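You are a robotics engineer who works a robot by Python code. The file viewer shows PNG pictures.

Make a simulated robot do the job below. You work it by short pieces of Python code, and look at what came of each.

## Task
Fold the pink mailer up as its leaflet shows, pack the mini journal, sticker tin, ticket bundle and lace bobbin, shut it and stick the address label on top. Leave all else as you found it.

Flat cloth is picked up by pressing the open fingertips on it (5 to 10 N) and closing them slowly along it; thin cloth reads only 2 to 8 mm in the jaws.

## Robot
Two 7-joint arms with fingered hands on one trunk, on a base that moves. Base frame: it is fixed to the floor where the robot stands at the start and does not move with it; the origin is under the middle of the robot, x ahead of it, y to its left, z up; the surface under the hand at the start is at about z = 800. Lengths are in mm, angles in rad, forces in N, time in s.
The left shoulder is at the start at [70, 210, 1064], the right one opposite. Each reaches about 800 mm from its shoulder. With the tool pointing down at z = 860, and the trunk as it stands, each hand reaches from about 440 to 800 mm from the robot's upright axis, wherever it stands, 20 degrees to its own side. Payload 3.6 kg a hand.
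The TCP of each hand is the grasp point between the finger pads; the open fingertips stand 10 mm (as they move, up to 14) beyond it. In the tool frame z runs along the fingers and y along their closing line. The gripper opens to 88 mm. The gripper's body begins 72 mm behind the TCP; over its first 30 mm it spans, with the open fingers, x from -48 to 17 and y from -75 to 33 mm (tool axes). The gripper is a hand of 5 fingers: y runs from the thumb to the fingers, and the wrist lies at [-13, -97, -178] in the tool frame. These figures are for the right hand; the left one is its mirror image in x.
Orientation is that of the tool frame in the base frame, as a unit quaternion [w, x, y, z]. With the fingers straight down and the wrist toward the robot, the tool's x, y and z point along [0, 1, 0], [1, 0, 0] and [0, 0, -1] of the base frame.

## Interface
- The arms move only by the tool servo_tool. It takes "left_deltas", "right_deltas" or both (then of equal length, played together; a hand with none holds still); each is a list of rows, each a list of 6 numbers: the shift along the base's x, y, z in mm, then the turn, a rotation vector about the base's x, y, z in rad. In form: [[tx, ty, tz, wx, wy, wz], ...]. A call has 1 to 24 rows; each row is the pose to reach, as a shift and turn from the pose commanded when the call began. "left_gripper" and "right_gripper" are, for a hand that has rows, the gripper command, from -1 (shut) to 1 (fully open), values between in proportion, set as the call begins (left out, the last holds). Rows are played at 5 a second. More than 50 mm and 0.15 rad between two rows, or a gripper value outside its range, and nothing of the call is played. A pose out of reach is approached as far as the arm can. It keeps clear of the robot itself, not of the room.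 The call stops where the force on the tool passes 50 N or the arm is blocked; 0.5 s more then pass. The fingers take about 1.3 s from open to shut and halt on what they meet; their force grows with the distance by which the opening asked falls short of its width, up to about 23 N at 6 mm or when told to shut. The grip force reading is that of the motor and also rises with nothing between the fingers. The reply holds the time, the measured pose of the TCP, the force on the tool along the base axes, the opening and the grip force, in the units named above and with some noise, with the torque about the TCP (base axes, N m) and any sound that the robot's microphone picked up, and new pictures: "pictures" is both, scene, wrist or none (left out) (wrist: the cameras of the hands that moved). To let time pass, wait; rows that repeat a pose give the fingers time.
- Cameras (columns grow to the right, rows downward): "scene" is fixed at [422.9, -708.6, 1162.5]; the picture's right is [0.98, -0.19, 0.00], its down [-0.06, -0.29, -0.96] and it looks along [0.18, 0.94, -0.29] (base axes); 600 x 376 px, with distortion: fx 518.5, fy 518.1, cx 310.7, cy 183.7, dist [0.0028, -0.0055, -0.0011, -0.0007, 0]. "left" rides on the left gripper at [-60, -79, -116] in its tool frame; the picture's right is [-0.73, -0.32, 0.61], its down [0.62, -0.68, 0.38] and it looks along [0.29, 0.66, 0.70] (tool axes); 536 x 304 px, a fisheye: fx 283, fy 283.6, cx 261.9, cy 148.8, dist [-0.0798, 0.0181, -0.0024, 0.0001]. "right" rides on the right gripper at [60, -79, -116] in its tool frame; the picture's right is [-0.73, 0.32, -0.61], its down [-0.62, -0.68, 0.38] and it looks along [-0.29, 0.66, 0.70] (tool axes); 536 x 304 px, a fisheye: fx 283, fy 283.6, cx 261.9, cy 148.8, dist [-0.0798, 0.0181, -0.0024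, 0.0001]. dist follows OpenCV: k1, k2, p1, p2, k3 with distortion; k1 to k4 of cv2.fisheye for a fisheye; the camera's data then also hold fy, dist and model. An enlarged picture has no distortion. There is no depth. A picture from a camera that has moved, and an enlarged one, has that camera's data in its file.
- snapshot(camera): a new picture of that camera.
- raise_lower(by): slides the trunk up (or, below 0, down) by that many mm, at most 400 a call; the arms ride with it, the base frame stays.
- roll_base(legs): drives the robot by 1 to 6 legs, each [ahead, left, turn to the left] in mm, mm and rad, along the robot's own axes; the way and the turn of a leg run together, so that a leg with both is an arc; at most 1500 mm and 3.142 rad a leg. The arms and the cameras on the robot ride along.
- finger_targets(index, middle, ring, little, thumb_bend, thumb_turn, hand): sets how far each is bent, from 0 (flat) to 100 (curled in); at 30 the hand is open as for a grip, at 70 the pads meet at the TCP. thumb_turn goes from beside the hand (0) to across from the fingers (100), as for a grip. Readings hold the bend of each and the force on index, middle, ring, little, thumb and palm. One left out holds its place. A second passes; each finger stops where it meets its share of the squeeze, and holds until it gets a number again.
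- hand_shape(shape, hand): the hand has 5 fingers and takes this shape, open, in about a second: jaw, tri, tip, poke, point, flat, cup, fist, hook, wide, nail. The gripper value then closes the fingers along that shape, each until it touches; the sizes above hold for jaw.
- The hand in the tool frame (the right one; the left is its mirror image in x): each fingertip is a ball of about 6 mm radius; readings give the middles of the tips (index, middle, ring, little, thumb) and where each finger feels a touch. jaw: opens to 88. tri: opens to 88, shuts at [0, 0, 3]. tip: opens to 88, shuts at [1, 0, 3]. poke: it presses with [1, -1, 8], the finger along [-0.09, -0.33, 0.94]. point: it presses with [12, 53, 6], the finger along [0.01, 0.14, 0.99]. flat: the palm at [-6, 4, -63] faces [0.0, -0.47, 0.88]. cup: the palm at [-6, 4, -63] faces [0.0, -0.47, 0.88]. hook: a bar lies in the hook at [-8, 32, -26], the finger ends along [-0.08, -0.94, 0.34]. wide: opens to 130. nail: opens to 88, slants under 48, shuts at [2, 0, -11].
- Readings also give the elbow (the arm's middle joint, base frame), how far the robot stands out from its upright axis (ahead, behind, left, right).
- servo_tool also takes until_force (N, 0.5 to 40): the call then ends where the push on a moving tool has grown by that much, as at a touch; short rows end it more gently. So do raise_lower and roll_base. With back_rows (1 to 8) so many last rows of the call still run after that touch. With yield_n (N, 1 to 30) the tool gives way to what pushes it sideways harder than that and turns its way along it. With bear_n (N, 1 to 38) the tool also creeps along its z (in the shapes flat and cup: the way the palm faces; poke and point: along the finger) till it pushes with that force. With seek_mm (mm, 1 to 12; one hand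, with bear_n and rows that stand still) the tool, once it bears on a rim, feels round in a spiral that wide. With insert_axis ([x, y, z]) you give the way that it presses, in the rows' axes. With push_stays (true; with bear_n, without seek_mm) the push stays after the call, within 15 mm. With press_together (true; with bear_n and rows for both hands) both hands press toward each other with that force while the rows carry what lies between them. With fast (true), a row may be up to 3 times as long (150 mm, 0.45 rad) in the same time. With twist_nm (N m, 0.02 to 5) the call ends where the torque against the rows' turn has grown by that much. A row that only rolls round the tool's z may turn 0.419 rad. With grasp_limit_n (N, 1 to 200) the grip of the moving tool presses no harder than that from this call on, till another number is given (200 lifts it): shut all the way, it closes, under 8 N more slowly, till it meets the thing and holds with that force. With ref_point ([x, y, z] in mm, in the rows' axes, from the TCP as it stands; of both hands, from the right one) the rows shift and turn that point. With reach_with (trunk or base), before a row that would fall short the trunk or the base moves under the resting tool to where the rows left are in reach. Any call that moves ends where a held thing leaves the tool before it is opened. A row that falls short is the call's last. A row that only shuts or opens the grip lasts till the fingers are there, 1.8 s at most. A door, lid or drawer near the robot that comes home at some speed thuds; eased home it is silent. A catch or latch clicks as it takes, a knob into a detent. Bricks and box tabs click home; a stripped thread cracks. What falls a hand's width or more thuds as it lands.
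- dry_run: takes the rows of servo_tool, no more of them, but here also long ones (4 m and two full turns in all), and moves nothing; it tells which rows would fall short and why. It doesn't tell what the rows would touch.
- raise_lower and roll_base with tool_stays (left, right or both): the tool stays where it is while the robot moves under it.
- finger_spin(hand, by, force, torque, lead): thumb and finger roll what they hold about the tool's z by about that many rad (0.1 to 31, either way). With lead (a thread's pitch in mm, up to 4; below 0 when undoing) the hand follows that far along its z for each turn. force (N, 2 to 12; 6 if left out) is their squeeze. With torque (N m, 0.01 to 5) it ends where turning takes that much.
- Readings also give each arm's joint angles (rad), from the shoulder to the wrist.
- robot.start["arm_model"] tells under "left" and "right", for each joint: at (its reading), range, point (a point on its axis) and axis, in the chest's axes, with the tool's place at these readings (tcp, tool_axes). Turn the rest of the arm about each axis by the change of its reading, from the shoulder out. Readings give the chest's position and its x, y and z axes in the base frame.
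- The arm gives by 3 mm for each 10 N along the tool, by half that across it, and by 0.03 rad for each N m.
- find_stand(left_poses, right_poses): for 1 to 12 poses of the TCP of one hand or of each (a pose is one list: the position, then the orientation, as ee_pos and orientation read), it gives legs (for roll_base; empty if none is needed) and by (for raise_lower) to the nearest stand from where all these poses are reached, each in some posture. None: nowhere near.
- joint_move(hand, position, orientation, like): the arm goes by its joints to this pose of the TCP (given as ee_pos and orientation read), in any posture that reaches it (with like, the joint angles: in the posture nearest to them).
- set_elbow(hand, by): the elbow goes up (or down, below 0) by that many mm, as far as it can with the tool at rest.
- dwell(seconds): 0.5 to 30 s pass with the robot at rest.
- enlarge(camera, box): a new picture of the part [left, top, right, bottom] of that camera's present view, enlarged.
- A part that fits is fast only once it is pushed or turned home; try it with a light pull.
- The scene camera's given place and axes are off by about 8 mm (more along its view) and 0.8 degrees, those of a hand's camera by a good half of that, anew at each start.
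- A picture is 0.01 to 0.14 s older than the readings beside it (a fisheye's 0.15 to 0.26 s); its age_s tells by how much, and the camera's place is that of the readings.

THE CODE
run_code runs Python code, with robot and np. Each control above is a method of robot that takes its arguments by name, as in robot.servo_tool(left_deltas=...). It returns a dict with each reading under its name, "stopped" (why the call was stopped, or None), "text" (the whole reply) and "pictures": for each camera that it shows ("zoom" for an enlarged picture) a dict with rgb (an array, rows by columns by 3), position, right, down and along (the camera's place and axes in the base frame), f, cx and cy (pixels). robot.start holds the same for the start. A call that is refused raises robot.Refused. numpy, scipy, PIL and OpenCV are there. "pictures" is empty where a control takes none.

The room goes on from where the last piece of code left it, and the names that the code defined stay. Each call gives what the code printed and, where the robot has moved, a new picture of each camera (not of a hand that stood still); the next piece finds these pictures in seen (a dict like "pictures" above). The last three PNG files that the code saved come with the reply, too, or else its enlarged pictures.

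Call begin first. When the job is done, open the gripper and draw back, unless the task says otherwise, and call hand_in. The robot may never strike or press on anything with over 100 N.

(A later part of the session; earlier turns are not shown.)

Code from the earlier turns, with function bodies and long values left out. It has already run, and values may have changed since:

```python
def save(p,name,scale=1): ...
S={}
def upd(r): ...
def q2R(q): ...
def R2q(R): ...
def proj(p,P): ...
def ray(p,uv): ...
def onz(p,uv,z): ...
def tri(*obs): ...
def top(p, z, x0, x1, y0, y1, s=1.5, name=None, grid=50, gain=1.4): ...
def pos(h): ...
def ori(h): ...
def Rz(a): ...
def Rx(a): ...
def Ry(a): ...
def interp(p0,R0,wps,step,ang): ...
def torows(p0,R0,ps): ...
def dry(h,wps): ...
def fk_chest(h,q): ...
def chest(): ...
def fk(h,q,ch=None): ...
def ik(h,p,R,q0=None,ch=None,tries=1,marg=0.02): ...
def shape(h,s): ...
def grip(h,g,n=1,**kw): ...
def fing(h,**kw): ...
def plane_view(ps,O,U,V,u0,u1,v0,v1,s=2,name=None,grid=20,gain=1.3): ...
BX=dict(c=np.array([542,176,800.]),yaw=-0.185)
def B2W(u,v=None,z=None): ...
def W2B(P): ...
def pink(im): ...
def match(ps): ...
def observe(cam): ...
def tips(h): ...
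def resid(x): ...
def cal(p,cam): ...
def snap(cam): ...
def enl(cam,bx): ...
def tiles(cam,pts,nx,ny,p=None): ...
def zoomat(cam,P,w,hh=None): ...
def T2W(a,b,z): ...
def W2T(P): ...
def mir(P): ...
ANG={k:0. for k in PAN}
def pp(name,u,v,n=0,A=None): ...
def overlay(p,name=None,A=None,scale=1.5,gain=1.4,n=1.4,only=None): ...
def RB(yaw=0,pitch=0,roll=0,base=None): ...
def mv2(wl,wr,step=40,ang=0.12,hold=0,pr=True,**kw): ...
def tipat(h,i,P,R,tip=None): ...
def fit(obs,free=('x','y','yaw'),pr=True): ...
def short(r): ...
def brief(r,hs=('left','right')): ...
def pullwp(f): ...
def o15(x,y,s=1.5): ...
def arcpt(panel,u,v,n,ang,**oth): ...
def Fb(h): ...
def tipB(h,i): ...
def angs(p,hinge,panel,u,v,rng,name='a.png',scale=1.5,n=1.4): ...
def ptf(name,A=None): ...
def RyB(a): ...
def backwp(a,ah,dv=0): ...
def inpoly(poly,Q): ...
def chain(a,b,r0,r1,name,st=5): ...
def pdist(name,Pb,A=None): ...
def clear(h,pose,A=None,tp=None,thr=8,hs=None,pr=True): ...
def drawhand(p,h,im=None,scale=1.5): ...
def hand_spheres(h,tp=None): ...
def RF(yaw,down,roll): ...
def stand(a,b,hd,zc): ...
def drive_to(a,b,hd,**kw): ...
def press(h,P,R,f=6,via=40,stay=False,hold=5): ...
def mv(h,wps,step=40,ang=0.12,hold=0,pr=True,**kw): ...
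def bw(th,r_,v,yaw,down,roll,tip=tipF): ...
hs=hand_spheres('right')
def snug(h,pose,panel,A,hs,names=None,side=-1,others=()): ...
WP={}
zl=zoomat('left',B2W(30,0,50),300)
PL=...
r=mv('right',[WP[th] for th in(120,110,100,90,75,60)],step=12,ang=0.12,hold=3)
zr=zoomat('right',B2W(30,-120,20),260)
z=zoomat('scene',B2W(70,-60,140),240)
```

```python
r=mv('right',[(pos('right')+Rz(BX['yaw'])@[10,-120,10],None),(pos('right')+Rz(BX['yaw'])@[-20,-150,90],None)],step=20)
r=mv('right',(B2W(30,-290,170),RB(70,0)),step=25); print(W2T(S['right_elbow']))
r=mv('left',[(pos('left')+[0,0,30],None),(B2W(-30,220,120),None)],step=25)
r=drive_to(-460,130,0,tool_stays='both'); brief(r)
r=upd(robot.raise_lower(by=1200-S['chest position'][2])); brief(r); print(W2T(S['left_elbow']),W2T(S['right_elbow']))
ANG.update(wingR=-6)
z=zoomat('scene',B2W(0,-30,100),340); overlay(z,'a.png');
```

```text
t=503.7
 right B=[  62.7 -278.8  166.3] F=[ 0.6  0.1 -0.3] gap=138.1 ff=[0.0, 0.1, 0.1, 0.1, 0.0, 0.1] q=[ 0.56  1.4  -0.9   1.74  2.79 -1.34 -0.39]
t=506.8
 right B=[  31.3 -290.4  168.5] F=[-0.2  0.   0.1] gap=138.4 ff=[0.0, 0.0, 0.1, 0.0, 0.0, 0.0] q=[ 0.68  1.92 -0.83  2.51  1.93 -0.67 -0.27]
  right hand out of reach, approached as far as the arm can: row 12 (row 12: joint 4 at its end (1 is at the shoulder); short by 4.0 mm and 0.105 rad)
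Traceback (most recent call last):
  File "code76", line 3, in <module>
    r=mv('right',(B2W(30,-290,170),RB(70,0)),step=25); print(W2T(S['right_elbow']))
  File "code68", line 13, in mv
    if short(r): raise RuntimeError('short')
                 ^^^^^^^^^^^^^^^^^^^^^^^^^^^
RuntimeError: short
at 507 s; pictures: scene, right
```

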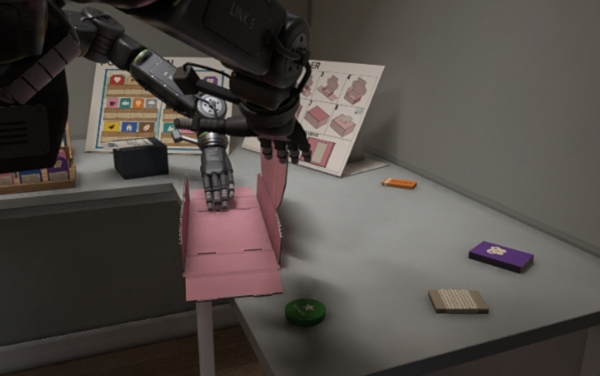

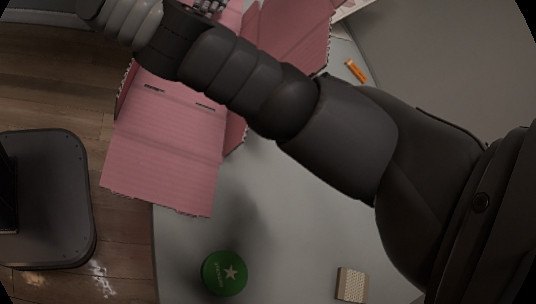

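```python
r=mv('left',[(pos('left')+[0,0,30],None),(B2W(-30,220,120),None)],step=25)
r=drive_to(-460,130,0,tool_stays='both'); brief(r)
r=upd(robot.raise_lower(by=1200-S['chest position'][2])); brief(r); print(W2T(S['left_elbow']),W2T(S['right_elbow']))
ANG.update(wingR=-6)
z=zoomat('scene',B2W(0,-30,100),340); overlay(z,'a.png');
```

```text
t=508.8
 left B=[-29.9 223.  112.5] F=[0.  0.1 0.4] gap=129.4 ff=[0.0, 0.1, 0.1, 0.0, 0.1, 0.0] q=[ 1.85  1.03 -2.13  1.69 -0.76  1.16  1.56]
robot [-457.  128.] 0.7 chest z 1146.4 None
t=512.5
 left B=[-28.8 223.  110.3] F=[-0.7 -0.3 -0.5] gap=129.4 ff=[0.1, 0.1, 0.0, 0.0, 0.0, 0.0] q=[ 1.77  0.92 -2.08  1.35 -0.67  1.19  1.56]
 right B=[  32.9 -289.9  167.6] F=[ 0.2 -1.2  0.6] gap=138.7 ff=[0.1, 0.0, 0.0, 0.1, 0.0, 0.0] q=[ 0.89  1.07 -0.68  1.82  1.69 -1.35 -0.41]
t=513.6
 left B=[-28.9 223.7 164.7] F=[-0.3  0.1 -0.2] gap=129.4 ff=[0.0, 0.1, 0.1, 0.0, 0.0, 0.1] q=[ 1.77  0.92 -2.08  1.35 -0.68  1.19  1.55]
 right B=[  33.8 -288.6  219.8] F=[-0.  -0.4 -0.4] gap=138.8 ff=[0.0, 0.0, 0.1, 0.0, 0.1, 0.0] q=[ 0.88  1.07 -0.68  1.82  1.69 -1.35 -0.41]
[-185.09000439  564.33591085  425.4       ] [-243.92742628 -343.66671458  311.6       ]
at 514 s; pictures: scene, right, left, a.png
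```

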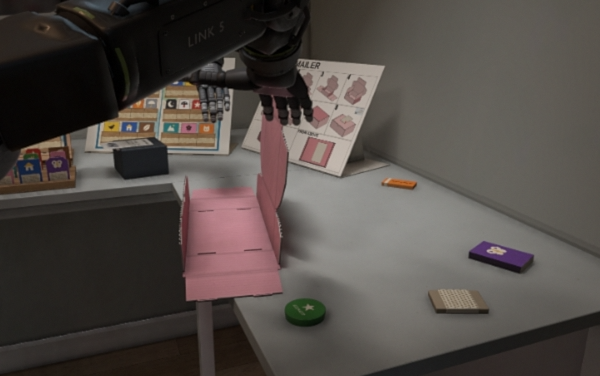

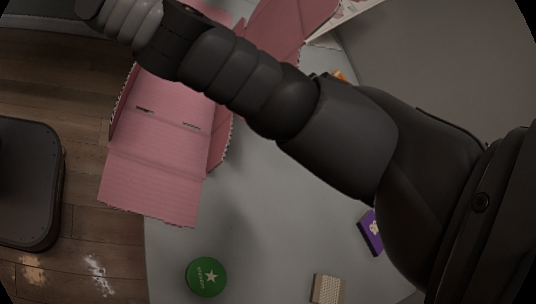

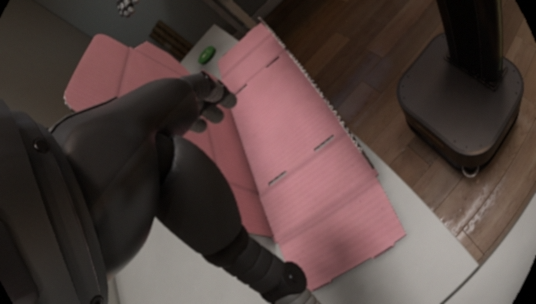

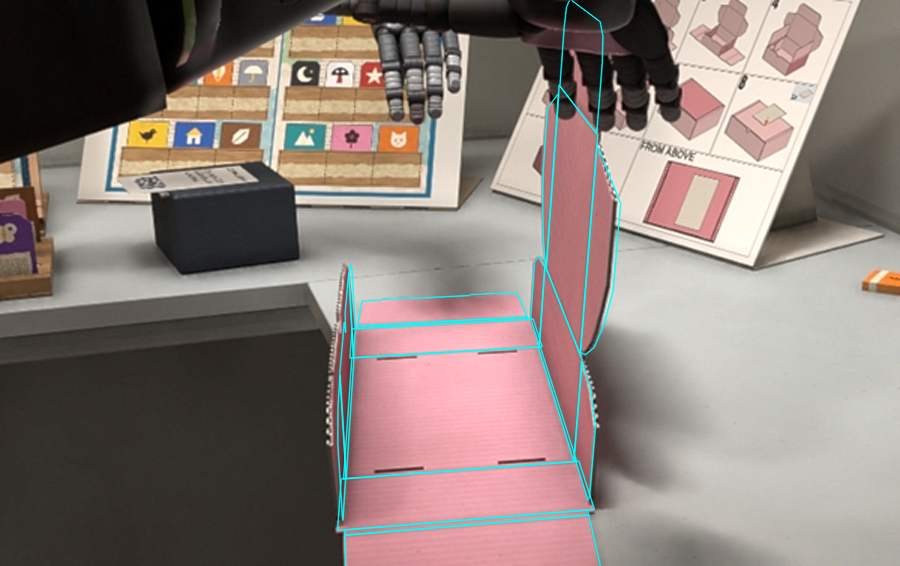

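```python
fit([(z,'base',37.5,-101.7,1.4,o15(522,461)),(z,'base',-37.5,-101.7,1.4,o15(399,470)),(z,'base',-37.5,101.7,1.4,o15(397,358)),(z,'base',37.5,101.7,1.4,o15(497,352)),(z,'fearR',-123,-172,0,o15(329,443)),(z,'bearR',123,-172,0,o15(597,425)),(z,'fearL',-123,172,0,o15(345,265))],free=('x','y','yaw','front','back'))
def pointer(h):
    shape(h,'point'); shape(h,'point')
    for i in range(2): fing(h,index=0)
    print(S[h+'_fingertips'])
pointer('right')
def minclear(h,ps,A,hs,skip=()):
    res=clear(h,ps,A,hs=hs,thr=25,pr=False)
    res={k:v for k,v in res.items() if not any(k.startswith(a+'/') and k.split('/')[1].startswith(b) for a,b in skip)}
    return (min(res.values()),min(res,key=res.get)) if res else (25,'')
def search(h,panel,u,v,angles,cands,hs,tip,A0=None,top=6,n=-7.4,i=0,fingers=('indexD',)):
    out=[]
    for c in cands:
        worst=(99,'')
        for a in angles:
            A=dict(A0 or ANG); A[panel]=a; o=c(a) if callable(c) else c
            ps=tipat(h,i,B2W(pp(panel,u,v,n,A)),RF(*o),tip); m=minclear(h,ps,A,hs,[(panel,f) for f in fingers])
            if m[0]<worst[0]: worst=m+(a,)
        out.append((worst,c))
    out.sort(key=lambda x:-x[0][0]); return out[:top]
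hs=hand_spheres('right'); tipR=S['right_fingertips'][0]
import itertools
for a in(-5,30,60,90,130):
    print(a,search('right','bearR',112,-160,[a],list(itertools.product([70,85,100,115],[15,30,45],[-30,0,30,60,90])),hs,tipR,top=5,fingers=('indexD','indexM')))
```

```text
box T [ 49.7 174.2   0. ] yaw-TY -10.5 deg {'front': np.float64(86.8), 'back': np.float64(85.0)} res [0.9 0.8 0.7 0.6 0.2 0.1 3.8]
[[9.8, 80.7, -20.9], [-7.8, -5.7, -48.2], [-21.0, -7.7, -52.7], [-30.4, -8.2, -55.7], [15.3, 26.7, -22.8]]
-5 [((18.4, 'bearR/indexP', -5), (115, 30, 90)), ((17.6, 'bearR/indexP', -5), (115, 30, 60)), ((17.1, 'bearR/indexP', -5), (115, 45, 90)), ((16.8, 'bearR/indexP', -5), (115, 45, 60)), ((16.5, 'bearR/indexP', -5), (115, 30, 30))]
30 [((25.0, 'bearR/indexP', 30), (115, 30, 60)), ((25, '', 30), (115, 30, 90)), ((23.6, 'bearR/indexP', 30), (115, 30, 30)), ((23.0, 'bearR/indexP', 30), (100, 30, 90)), ((23.0, 'bearR/indexP', 30), (115, 45, 90))]
60 [((25, '', 60), (85, 30, 90)), ((25, '', 60), (100, 30, 30)), ((25, '', 60), (100, 30, 90)), ((25, '', 60), (115, 30, 0)), ((25, '', 60), (115, 30, 30))]
90 [((25, '', 90), (70, 30, 0)), ((25, '', 90), (70, 30, 30)), ((25, '', 90), (70, 30, 60)), ((25, '', 90), (70, 45, 90)), ((25, '', 90), (85, 30, -30))]
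130 [((25, '', 130), (70, 30, -30)), ((25, '', 130), (70, 30, 90)), ((24.7, 'bearR/indexP', 130), (70, 30, 0)), ((24.7, 'bearR/indexP', 130), (70, 30, 60)), ((24.3, 'bearR/indexP', 130), (70, 30, 30))]
at 518 s; pictures: scene, right
```

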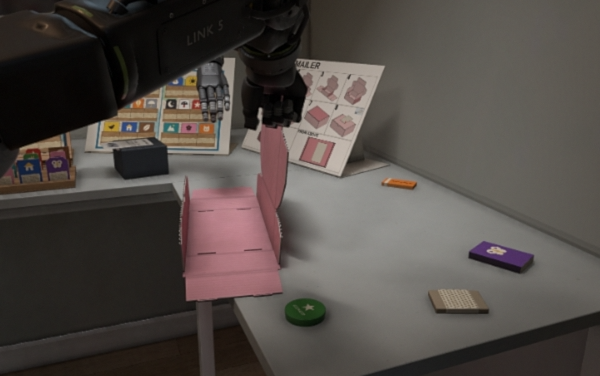

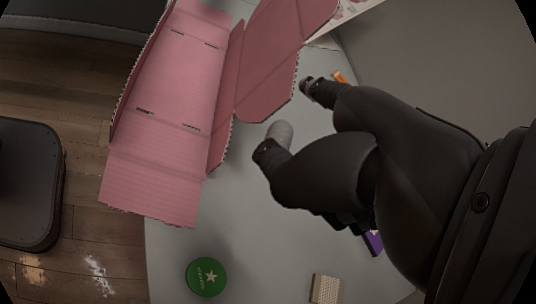

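```python
def ointerp(keys):
    ks=sorted(keys); return lambda a: tuple(np.interp(a,ks,[keys[k][j] for k in ks]) for j in range(3))
def fpath(h,panel,u,v,angles,of,tip,n=-7.4,i=0,A0=None,check=True,fingers=('indexD','indexM')):
    out=[]; hs=hand_spheres(h); rep=[]
    for a in angles:
        A=dict(A0 or ANG); A[panel]=a; ps=tipat(h,i,B2W(pp(panel,u,v,n,A)),RF(*of(a)),tip); out.append(ps)
        if check: rep.append((round(a),minclear(h,ps,A,hs,[(panel,f) for f in fingers])))
    if check: print('min clear',sorted(rep,key=lambda x:x[1][0])[:2],'ik',[ik(h,*out[k])[0] for k in(0,len(out)//2,-1)])
    return out
def uB(u,v,z): return Rz(BX['yaw'])@np.array([u,v,z],float)
press('left',B2W(-5,45,-3),RB(-88,0.6),14,via=90,stay=True)
of=ointerp({0:(98,30,55),60:(88,30,35),130:(75,30,10)})
path=fpath('right','bearR',110,-160,[-15]+list(np.linspace(0,129,12)),of,tipR)
r=mv('right',[(path[0][0]+uB(0,-50,40),path[0][1]),(path[0][0]+uB(0,-35,0),path[0][1]),path[0]],step=20,hold=1)
overlay(zoomat('right',tips('right')[0],200),'a.png')
r=mv('right',path[1:],step=10,hold=2); print(S['right_fingertips'][0],Fb('left'))
ANG['bearR']=128
zr=zoomat('right',B2W(40,-90,30),200); overlay(zr,'b.png');  overlay(zoomat('left',B2W(40,-90,30),160),'c.png');
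```

```text
t=523.8
 left B=[-5.9 44.9 -4.5] F=[ 0.1  2.7 14.5] gap=130.2 ff=[0.0, 8.6, 0.1, 0.1, 5.5, 0.0] q=[ 1.37  0.5  -2.04  1.24 -0.73  0.74  1.62]
min clear [(-15, (11.5, 'bearR/indexP')), (0, (14.3, 'bearR/indexP'))] ik [np.float64(0.0), np.float64(0.0), np.float64(0.0)]
t=527.3
 right B=[  55.4 -229.    22. ] F=[ 0.   0.2 -1. ] gap=40.7 ff=[0.1, 0.0, 0.1, 0.0, 0.0, 0.1] q=[ 1.14  0.55 -1.66  0.67  2.53 -1.34 -0.9 ]
t=533.8
 right B=[   4.5 -147.8   15.6] F=[-3.6  2.   4.1] gap=42.1 ff=[6.2, 0.1, 0.0, 0.0, 0.0, 0.1] q=[ 1.3   0.8  -1.95  1.66  1.92 -0.28 -0.55]
[10.1, 83.0, -22.3] [-0.2 -0.6 13.3]
at 534 s; pictures: scene, right, left, a.png, b.png, c.png
```

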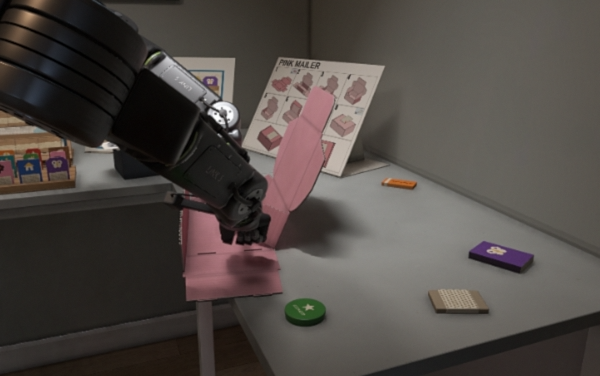

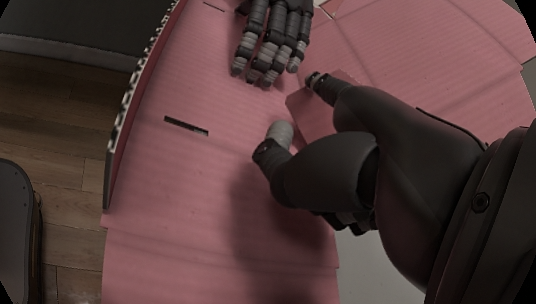

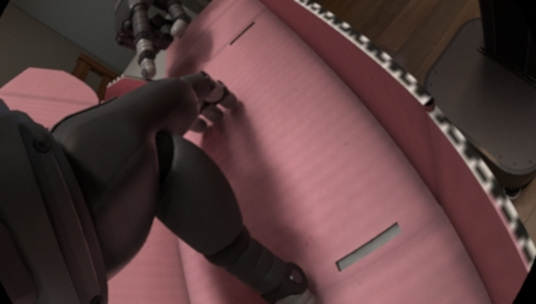

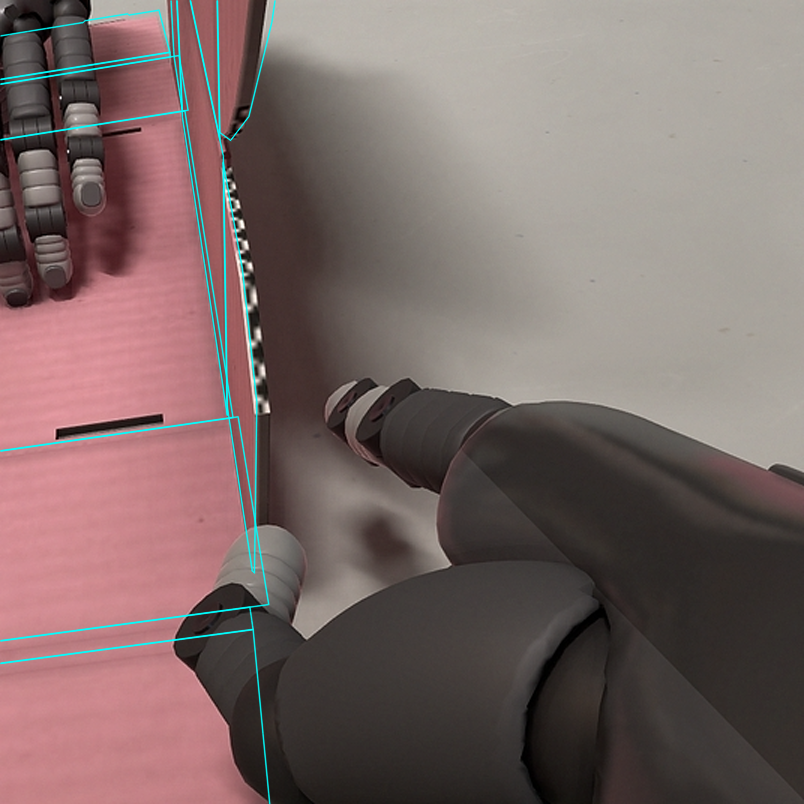

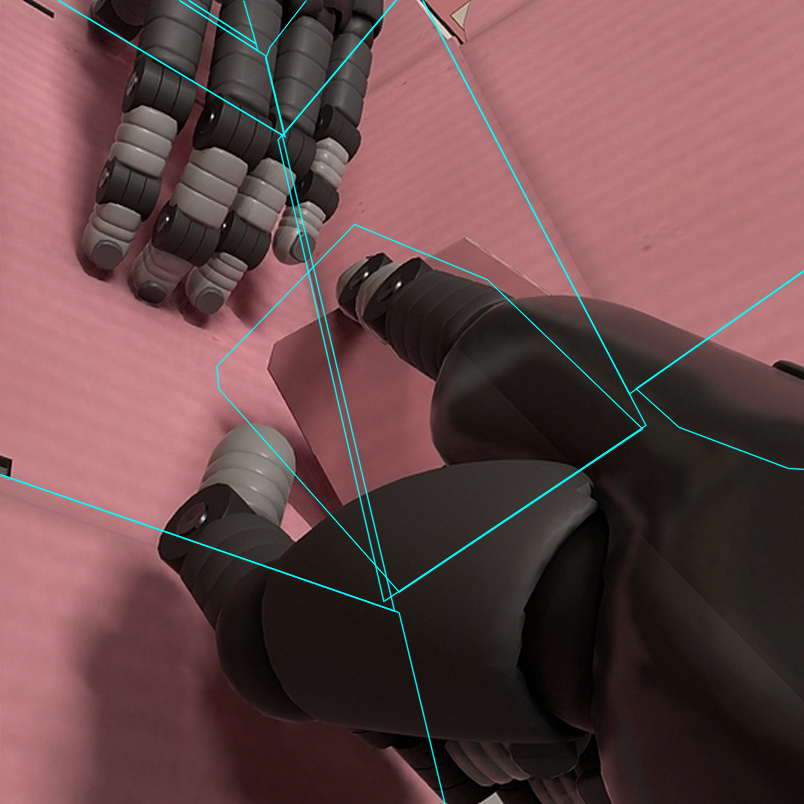

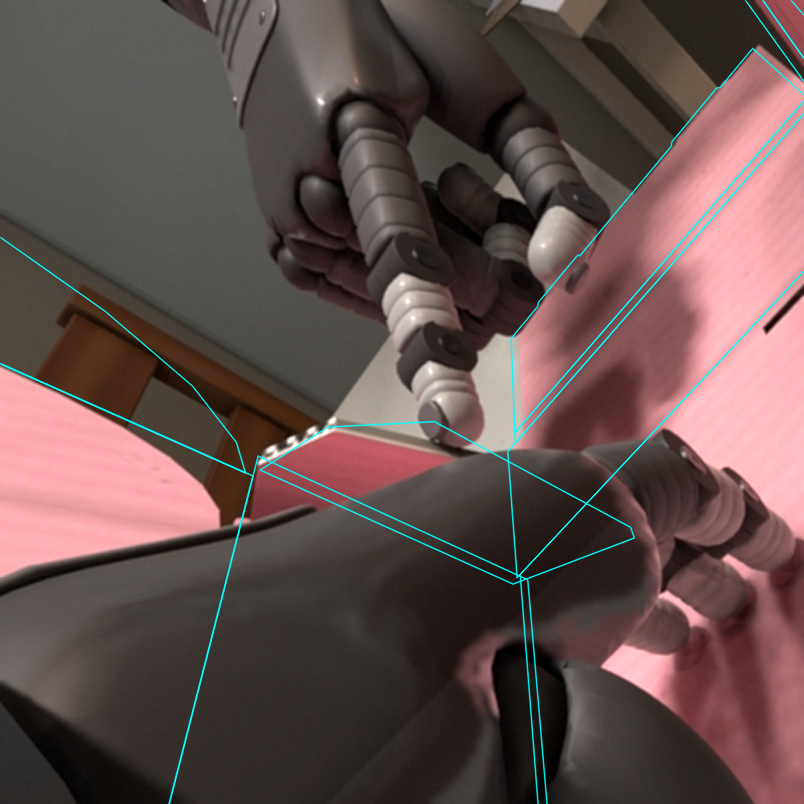

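```python
r=mv('right',(pos('right')+uB(-22,-2,8),None),step=4,hold=1)
r=mv('right',(pos('right')+uB(-15,-50,15),None),step=8,hold=1)
r=mv('right',(pos('right')+uB(0,-60,60),None),step=20,hold=1)
ANG['bearR']=85
zr=zoomat('right',B2W(40,-90,30),200); overlay(zr,'b.png'); z=zoomat('scene',B2W(30,-30,100),300); overlay(z,'a.png');
```

```text
t=536.6
 right B=[ -13.8 -151.7   21.1] F=[-0.9  0.1  0.7] gap=41.3 ff=[0.1, 0.0, 0.0, 0.1, 0.0, 0.1] q=[ 1.4   0.82 -2.09  1.76  1.78 -0.2  -0.34]
t=538.5
 right B=[ -30.2 -200.5   34.4] F=[-0.6  0.5 -0.2] gap=41.3 ff=[0.1, 0.0, 0.0, 0.0, 0.0, 0.0] q=[ 1.38  1.01 -2.03  1.87  1.82 -0.27 -0.48]
t=540.3
 right B=[ -29.9 -261.8   95. ] F=[-0.3 -0.9  0.1] gap=41.3 ff=[0.0, 0.1, 0.0, 0.0, 0.1, 0.0] q=[ 1.42  1.26 -1.9   1.97  1.98 -0.5  -0.66]
at 540 s; pictures: scene, right, b.png, a.png
```

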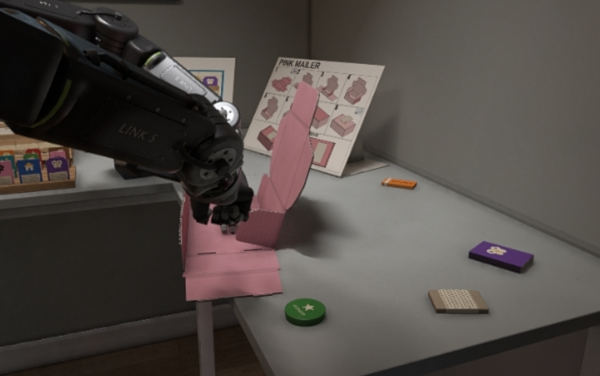

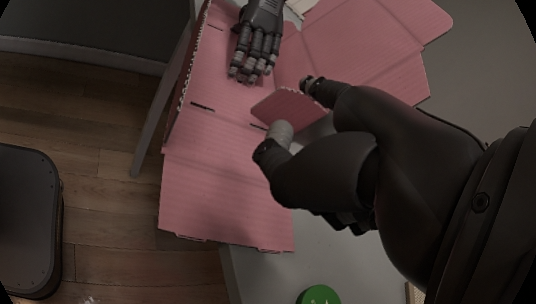

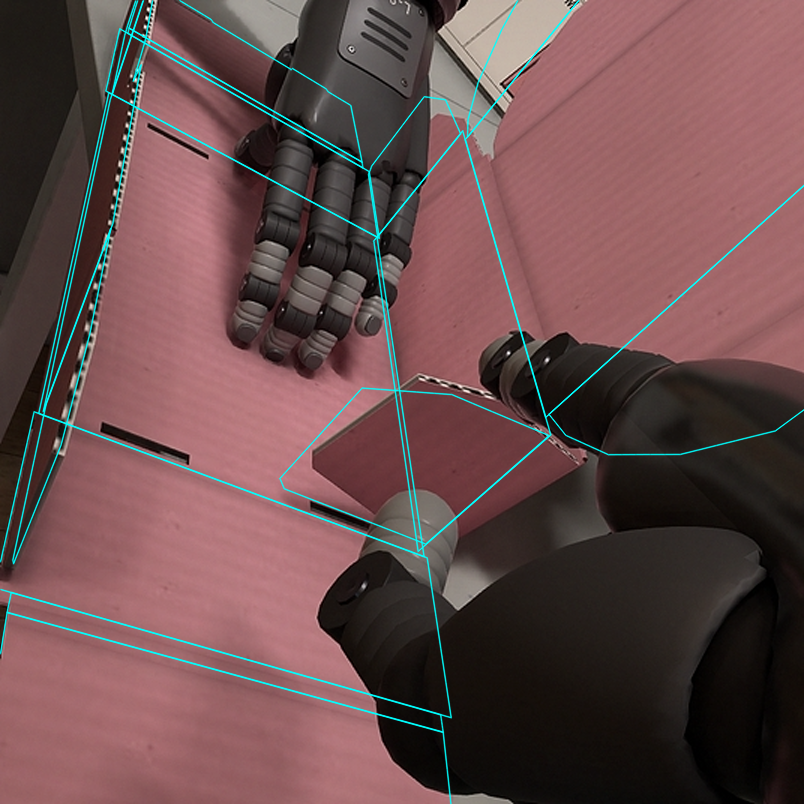

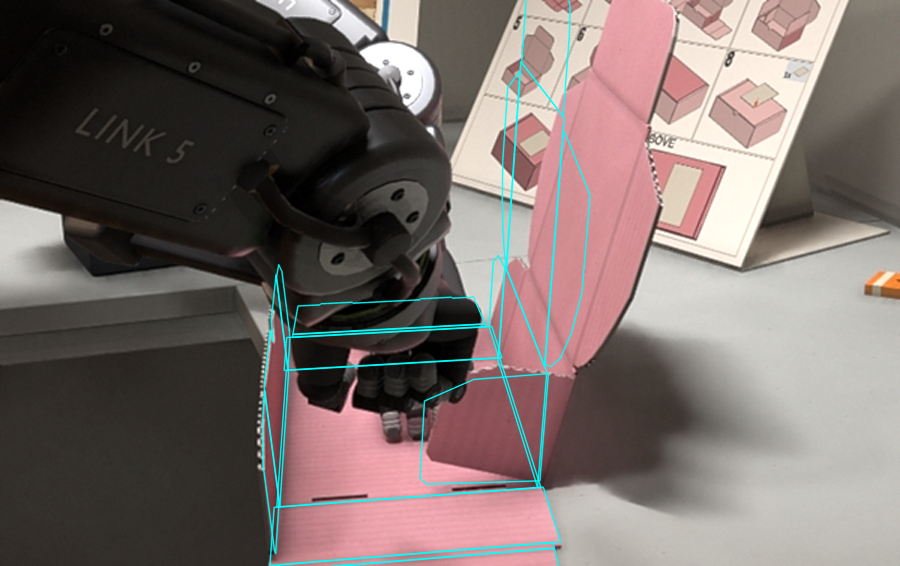

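```python
ANG['back']=72
fit([(z,'bearR',123,-172,-1.4,o15(433,402)),(z,'bearR',78,-172,-1.4,o15(427,455)),(z,'bearR',138,-105,0,o15(574,378)),(z,'lid',278,-96.8,1.4,o15(646,127)),(z,'wingR',251,-157,0,o15(661,205)),(zr,'bearR',123,-172,-1.4,o15(418,378)),(zr,'bearR',78,-172,-1.4,o15(313,455)),(z,'fearR',-123,-172,0,o15(260,470))],free=('back','bearR','lid','wingR','front'))
hs=hand_spheres('right')
for a in(100,70,35,0,-15):
    print(a,search('right','bearR',118,-157,[a],list(itertools.product([0,25,50,75],[35,50,65],[-40,0,40])),hs,tipR,top=5,n=7.4,fingers=('indexD',)))
```

```text
box T [ 49.7 174.2   0. ] yaw-TY -10.5 deg {'back': np.float64(75.4), 'bearR': np.float64(86.1), 'lid': np.float64(-3.9), 'wingR': np.float64(-3.5), 'front': np.float64(86.6)} res [11.3  3.   3.1  1.9  1.4  2.9  3.9  1.1]
100 [((-1.0, 'bearR/indexM', 100), (0, 65, -40)), ((-1.3, 'bearR/indexM', 100), (0, 65, 0)), ((-1.6, 'bearR/indexM', 100), (0, 65, 40)), ((-2.1, 'bearR/indexM', 100), (0, 50, -40)), ((-2.5, 'bearR/indexM', 100), (0, 50, 0))]
70 [((4.0, 'bearR/indexM', 70), (0, 35, -40)), ((3.7, 'bearR/indexM', 70), (0, 35, 0)), ((3.5, 'bearR/indexM', 70), (0, 50, -40)), ((3.2, 'bearR/indexM', 70), (0, 50, 0)), ((3.1, 'bearR/indexM', 70), (0, 50, 40))]
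35 [((10.5, 'bearR/indexM', 35), (0, 35, -40)), ((10.3, 'bearR/indexM', 35), (0, 35, 0)), ((10.3, 'bearR/indexM', 35), (0, 35, 40)), ((8.9, 'bearR/indexM', 35), (0, 50, -40)), ((8.8, 'bearR/indexM', 35), (0, 50, 0))]
0 [((13.1, 'bearR/indexM', 0), (0, 35, 40)), ((13.0, 'bearR/indexM', 0), (0, 35, 0)), ((12.9, 'bearR/indexM', 0), (0, 35, -40)), ((11.8, 'bearR/indexM', 0), (25, 35, -40)), ((11.8, 'bearR/indexM', 0), (25, 35, 40))]
-15 [((12.8, 'bearR/indexM', -15), (0, 35, 40)), ((12.8, 'bearR/indexM', -15), (25, 35, 40)), ((12.7, 'bearR/indexM', -15), (25, 35, -40)), ((12.7, 'bearR/indexM', -15), (25, 35, 0)), ((12.6, 'bearR/indexM', -15), (0, 35, 0))]
at 540 s; pictures: none, as the robot has not moved
```

```python
of=ointerp({-20:(35,50,-10),100:(10,62,-20)})
path=fpath('right','bearR',120,-152,[100]+list(np.linspace(86,-16,10)),of,tipR,n=7.4)
r=mv('right',[(path[0][0]+uB(-40,-60,90),path[0][1]),(path[0][0]+uB(-10,0,45),path[0][1]),path[0]],step=20,hold=1)
overlay(zoomat('right',tips('right')[0],200),'a.png')
for k in(3,6,9,10):
    r=mv('right',path[k-2:k+1] if k<10 else path[10:],step=10,hold=2,pr=False); print(k,Fb('right'),S['right_finger forces'][0],S['right_fingertips'][0])
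r=mv('right',(pos('right')+uB(-45,-10,10),None),step=10,hold=1)
ANG['bearR']=0
z=zoomat('scene',B2W(30,-30,100),300); overlay(z,'b.png'); zr=zoomat('right',B2W(80,-130,30),200); overlay(zr,'c.png');
```

```text
min clear [(100, (13.0, 'bearR/indexP')), (86, (13.5, 'bearR/indexP'))] ik [np.float64(0.0), np.float64(0.0), np.float64(0.0)]
t=544.9
 right B=[ -28.7 -132.8   77.6] F=[0.7 0.5 0.4] gap=41.3 ff=[0.0, 0.0, 0.0, 0.0, 0.0, 0.0] q=[ 1.69  0.41 -2.11  1.84  1.26 -1.14  1.21]
3 [-0.6  0.2 -0.3] 0.2 [10.1, 81.8, -22.1]
6 [-0.5 -0.6 -1.2] 0.2 [11.6, 84.9, -25.2]
9 [ 1.9 -0.7 -0.2] 0.2 [14.6, 83.6, -25.5]
10 [-1.7  0.4  0.9] 1.3 [10.9, 84.7, -27.2]
t=554.9
 right B=[ -12.1 -226.3   56. ] F=[-0.4  0.3 -0.2] gap=40.5 ff=[0.0, 0.1, 0.0, 0.0, 0.1, 0.1] q=[ 1.66  0.86 -2.17  2.06  0.88 -0.86  0.95]
at 555 s; pictures: scene, right, a.png, b.png, c.png
```

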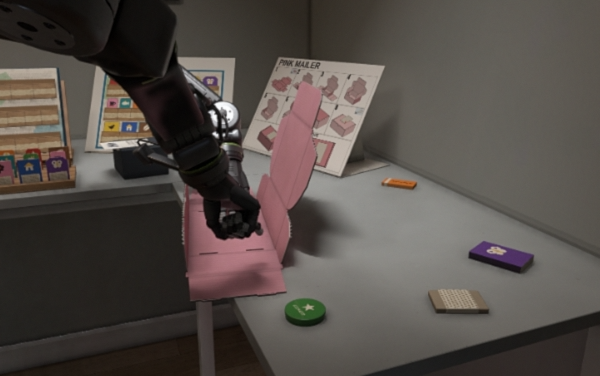

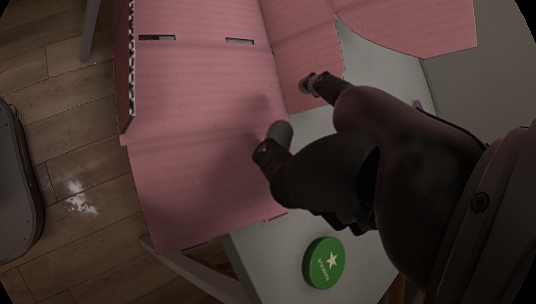

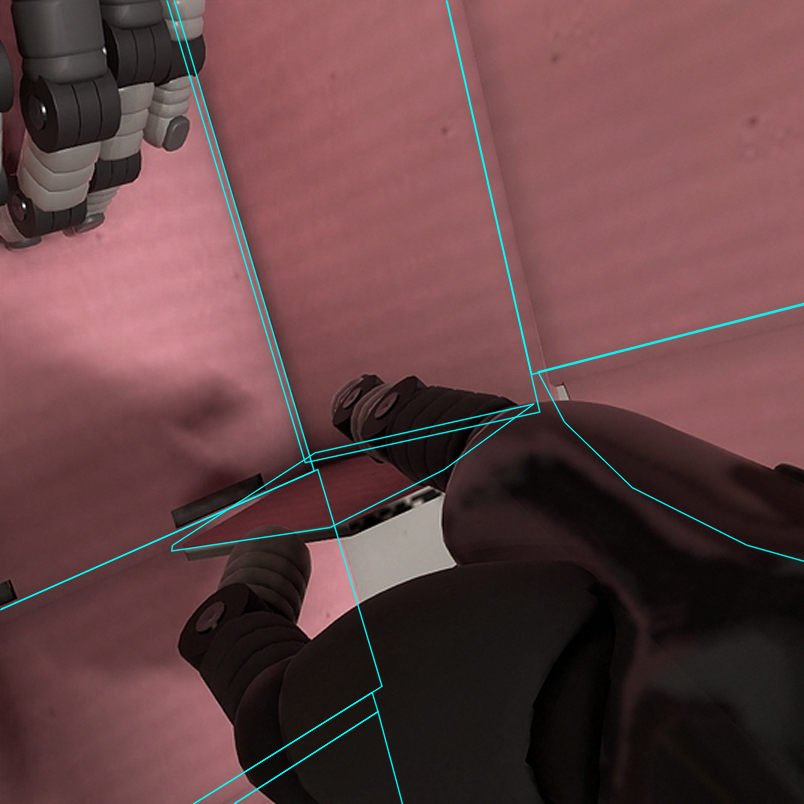

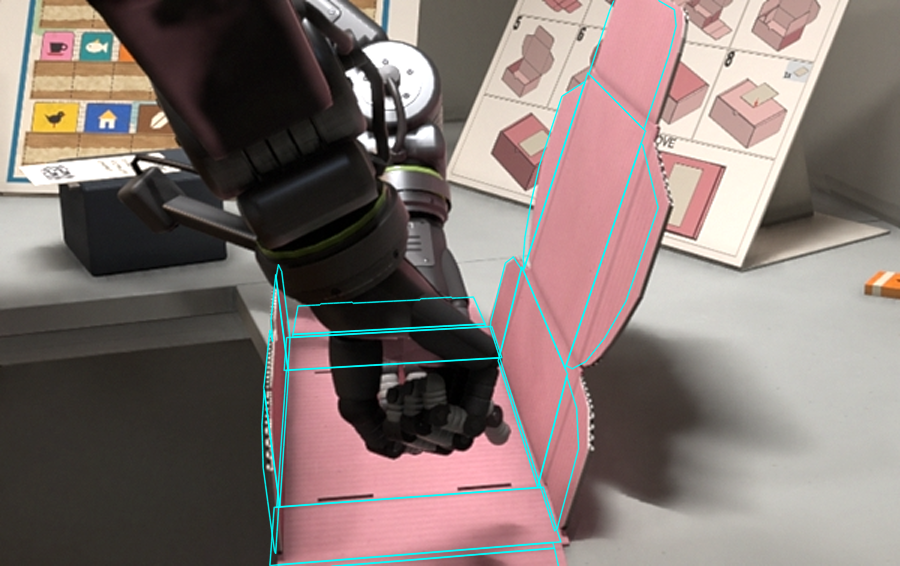

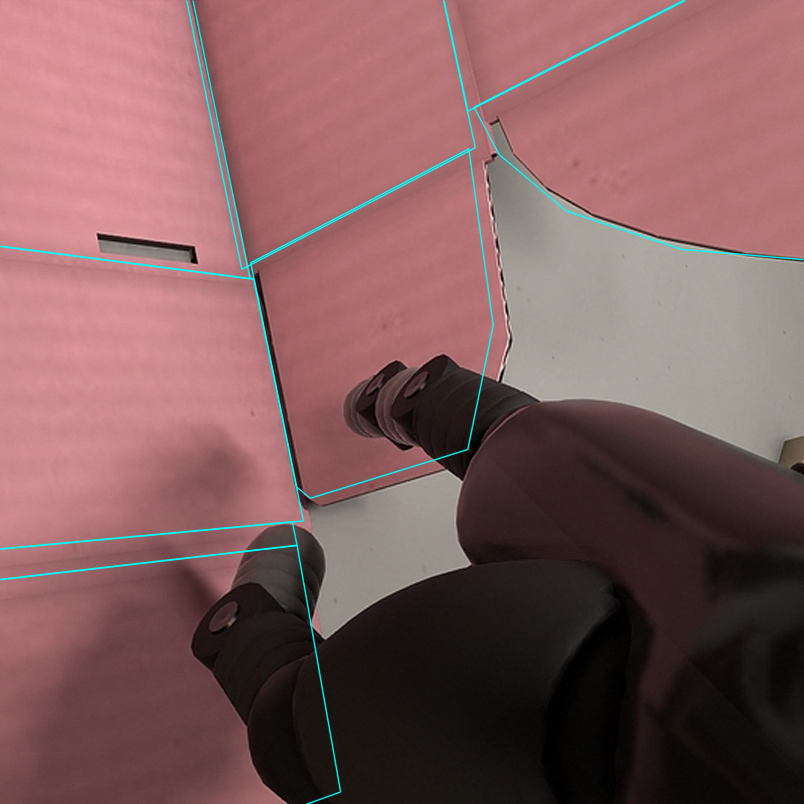

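```python
r=mv('right',(B2W(20,-300,130),RF(85,20,50)),step=25)
shape('right','flat');shape('right','flat')
for i in range(3): fing('right',thumb_bend=0,thumb_turn=0)
r=mv('left',[(pos('left')+[0,0,40],None),(B2W(-30,172,45),RB(-87,0.3))],step=20,pr=False)
z=zoomat('scene',B2W(30,-30,100),300); zl=zoomat('left',B2W(0,0,20),240); overlay(z,'a.png'); overlay(zl,'b.png')
hs=hand_spheres('right')
PL=[(55,105,-62,103,10,75),(75,92,-62,105,12,85),(90,80,-62,106,14,85),(100,74,-62,106,15,78),(110,70,-60,106,15,68),(120,67,-58,106,16,58),(130,66,-58,106,17,48),(137,66,-58,106,17,42)]
for zc in(1200,1130):
    ch=(np.r_[S['chest position'][:2],zc],np.array(S['chest axes']).T); print([ik('right',*bw(*w),ch=ch)[0] for w in PL])
ch=stand(-380,100,8,1140); print([ik('right',*bw(*w),ch=ch)[0] for w in PL])
```

```text
t=557.3
 right B=[  20.5 -299.4  130.4] F=[0.3 0.3 0.1] gap=40.5 ff=[0.0, 0.0, 0.1, 0.0, 0.0, 0.1] q=[ 1.26  1.12 -1.65  1.38  2.68 -1.11 -0.8 ]
[np.float64(47.3), np.float64(31.9), np.float64(21.4), np.float64(13.4), np.float64(6.8), np.float64(0.0), np.float64(0.0), np.float64(0.0)]
[np.float64(34.6), np.float64(21.3), np.float64(11.4), np.float64(3.4), np.float64(0.0), np.float64(0.0), np.float64(0.0), np.float64(0.0)]
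[np.float64(0.0), np.float64(0.0), np.float64(0.0), np.float64(0.0), np.float64(0.0), np.float64(0.0), np.float64(0.0), np.float64(0.0)]
at 566 s; pictures: scene, right, left, a.png, b.png
```

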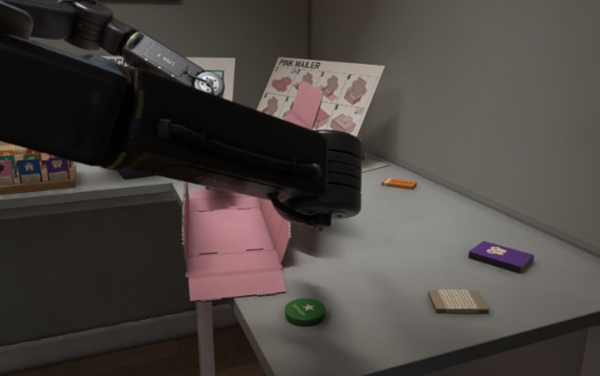

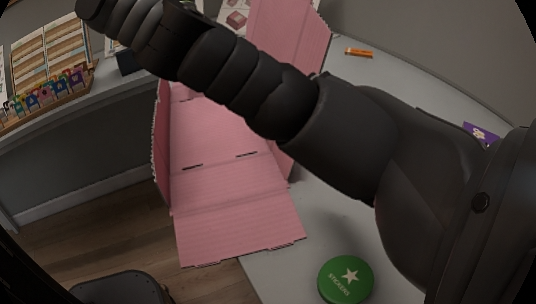

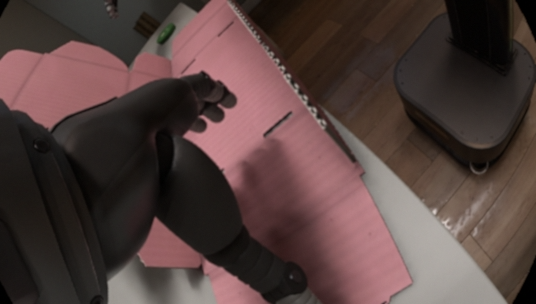

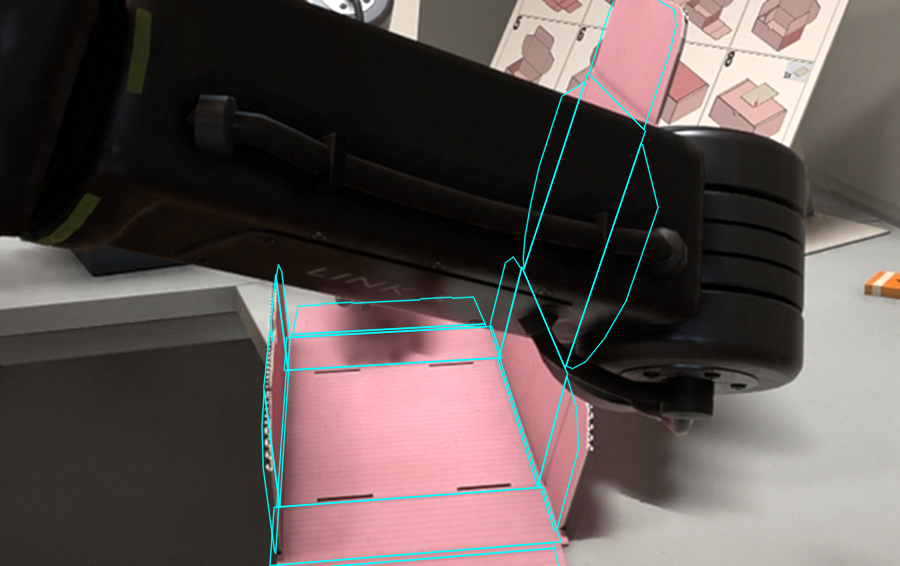

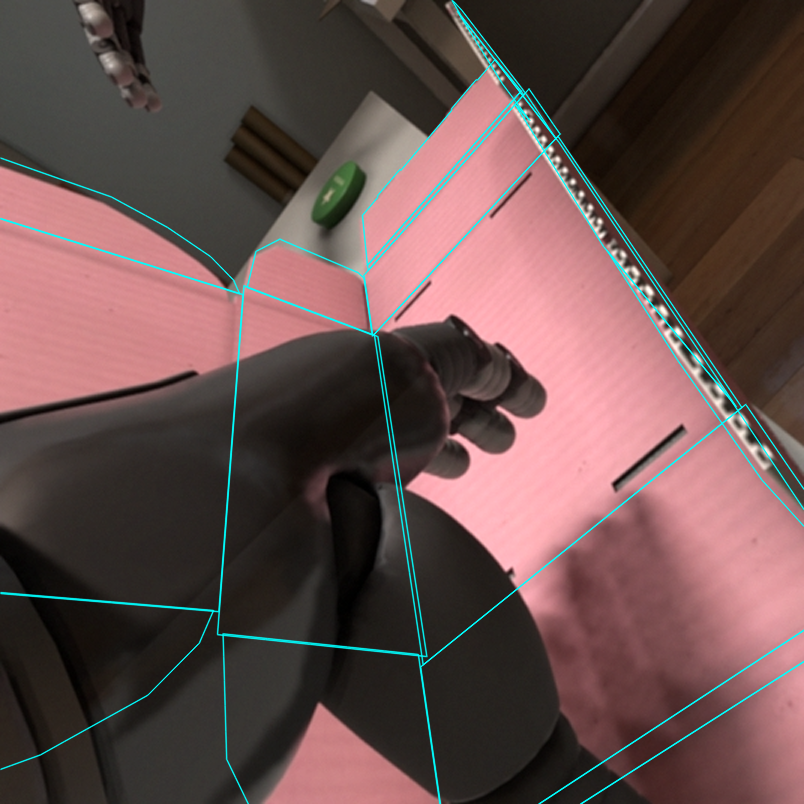

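```python
fit([(z,'base',37.5,-101.7,1.4,o15(484,487)),(z,'base',-37.5,-101.7,1.4,o15(345,498)),(z,'base',-37.5,101.7,1.4,o15(337,372)),(z,'base',37.5,101.7,1.4,o15(451,364.5)),(z,'sideR',72.7,-177,1.4,o15(569,538))],free=('x','y','yaw'))
r=drive_to(-375,100,8,tool_stays='both')
r=upd(robot.raise_lower(by=1140-S['chest position'][2],tool_stays='both'))
press('left',B2W(-32,174,-3),RB(-87,0.3),20,via=40,stay=True)
WP={}
for w in PL:
    A=dict(ANG,back=w[0],lid=0); ps,n_,q_=snug('right',bw(*w),'back',A,hs,others=('lid',)); WP[w[0]]=ps
p_in,R_in=WP[55]
r=mv('right',[(p_in+uB(0,-125,20),R_in),(p_in,R_in)],step=20,ang=0.1,hold=1)
for ths in((75,90),(100,110),(120,130),(137,)):
    r=mv('right',[WP[th] for th in ths],step=8,ang=0.1,hold=2,pr=False); print(ths,tipB('right',0),Fb('right'),S['right_finger forces'],Fb('left'),S['left_finger forces'],W2T(S['right_elbow']).round())
ANG.update(back=132,lid=0)
zr=zoomat('right',B2W(30,-120,20),260); im=overlay(zr,'c.png'); angs(zr,'back','bearR',123,-172,range(100,145,5),'b.png',n=0);
```

```text
box T [ 50.9 172.6   0. ] yaw-TY -9.6 deg {} res [0.3 0.7 0.6 0.7 1.4]
robot [-374.   96.] 7.9 chest z 1194.1 None
t=573.7
 left B=[-31.1 174.7  -5.3] F=[-1.4  6.3 20.7] gap=129.6 ff=[0.1, 16.2, 0.0, 0.0, 6.7, 0.1] q=[ 1.52  0.89 -2.06  1.6  -0.83  0.87  1.57]
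t=575.4
 right B=[  81.9 -257.2   93.3] F=[ 1.2 -0.5  0.2] gap=138.5 ff=[0.0, 0.0, 0.0, 0.0, 0.0, 0.0] q=[ 1.17  1.06 -1.63  1.24  2.87 -1.41 -0.67]
  right hand out of reach, approached as far as the arm can: row 5 (row 5: joint 5, 6 at its end (1 is at the shoulder); short by 10.0 mm and 0.052 rad)
Traceback (most recent call last):
  File "code84", line 10, in <module>
    r=mv('right',[(p_in+uB(0,-125,20),R_in),(p_in,R_in)],step=20,ang=0.1,hold=1)
  File "code68", line 13, in mv
    if short(r): raise RuntimeError('short')
                 ^^^^^^^^^^^^^^^^^^^^^^^^^^^
RuntimeError: short
at 575 s; pictures: scene, right, left
```

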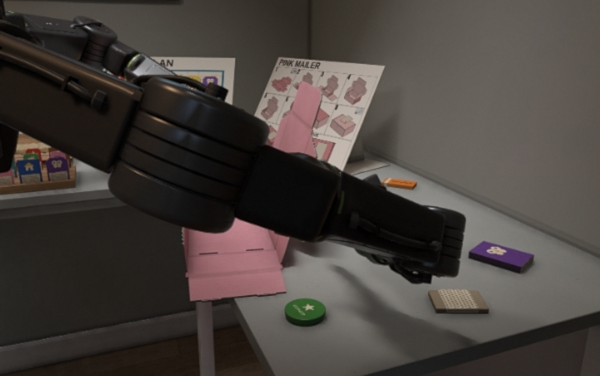

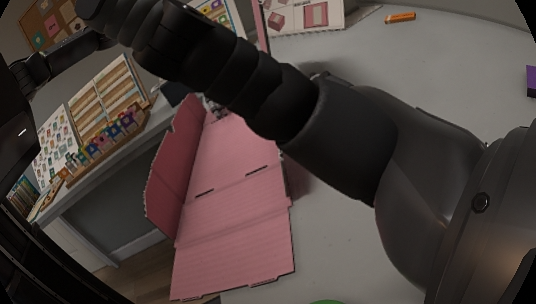

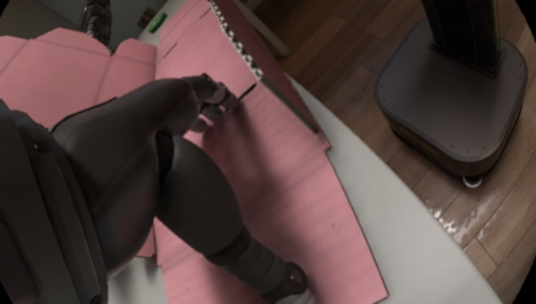

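```python
print(tipB('right',0))
for w in[(55,105,-185,90,10,72),(57,103,-66,97,10,75)]: clear('right',bw(*w),dict(ANG,back=74,lid=-3),hs=hs,thr=6)
r=mv('right',[bw(55,105,-185,90,10,72),bw(57,103,-66,97,10,75)],step=15,ang=0.08,hold=1)
for ths in((75,90),(100,110),(120,130),(137,)):
    r=mv('right',[WP[th] for th in ths],step=8,ang=0.1,hold=2,pr=False); print(ths,tipB('right',0),Fb('right'),S['right_finger forces'],Fb('left'),S['left_finger forces'],W2T(S['right_elbow']).round())
ANG.update(back=132,lid=0)
zr=zoomat('right',B2W(30,-120,20),260); im=overlay(zr,'c.png'); angs(zr,'back','bearR',123,-172,range(100,145,5),'b.png',n=0);
```

```text
[ 131.5 -191.1  112.5]
{}
{}
t=579.0
 right B=[  78.5 -127.9   64.1] F=[ 0.7  0.4 -0.2] gap=138.5 ff=[0.0, 0.0, 0.0, 0.0, 0.0, 0.0] q=[ 0.86  0.82 -1.2   1.28  2.59 -1.16 -0.43]
(75, 90) [ 77.2 -64.   84.2] [0.3 0.2 0.6] [0.6, 0.0, 0.0, 0.0, 0.0, 0.0] [-1.8  1.8 21.2] [0.1, 14.3, 0.0, 0.1, 8.9, 0.0] [ -73. -293.  213.]
(100, 110) [ 57.2 -59.2  71.2] [ 1.8 -1.1  1.8] [1.0, 0.5, 0.0, 0.1, 0.0, 0.0] [-1.6  2.2 20.2] [0.1, 14.5, 0.0, 0.1, 7.1, 0.0] [ -81. -295.  206.]
(120, 130) [ 37.6 -57.9  58.5] [ 2.  -1.1  2.5] [1.6, 1.4, 0.0, 0.0, 0.1, 0.1] [-1.   2.5 21.7] [0.0, 14.4, 0.0, 0.0, 8.6, 0.0] [ -82. -297.  206.]
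(137,) [ 31.3 -57.5  55.9] [2.3 0.5 0.9] [1.7, 1.6, 0.0, 0.0, 0.0, 0.0] [-0.7  1.2 20.3] [0.0, 14.2, 0.0, 0.1, 7.5, 0.0] [ -88. -300.  201.]
at 586 s; pictures: scene, right, c.png, b.png
```

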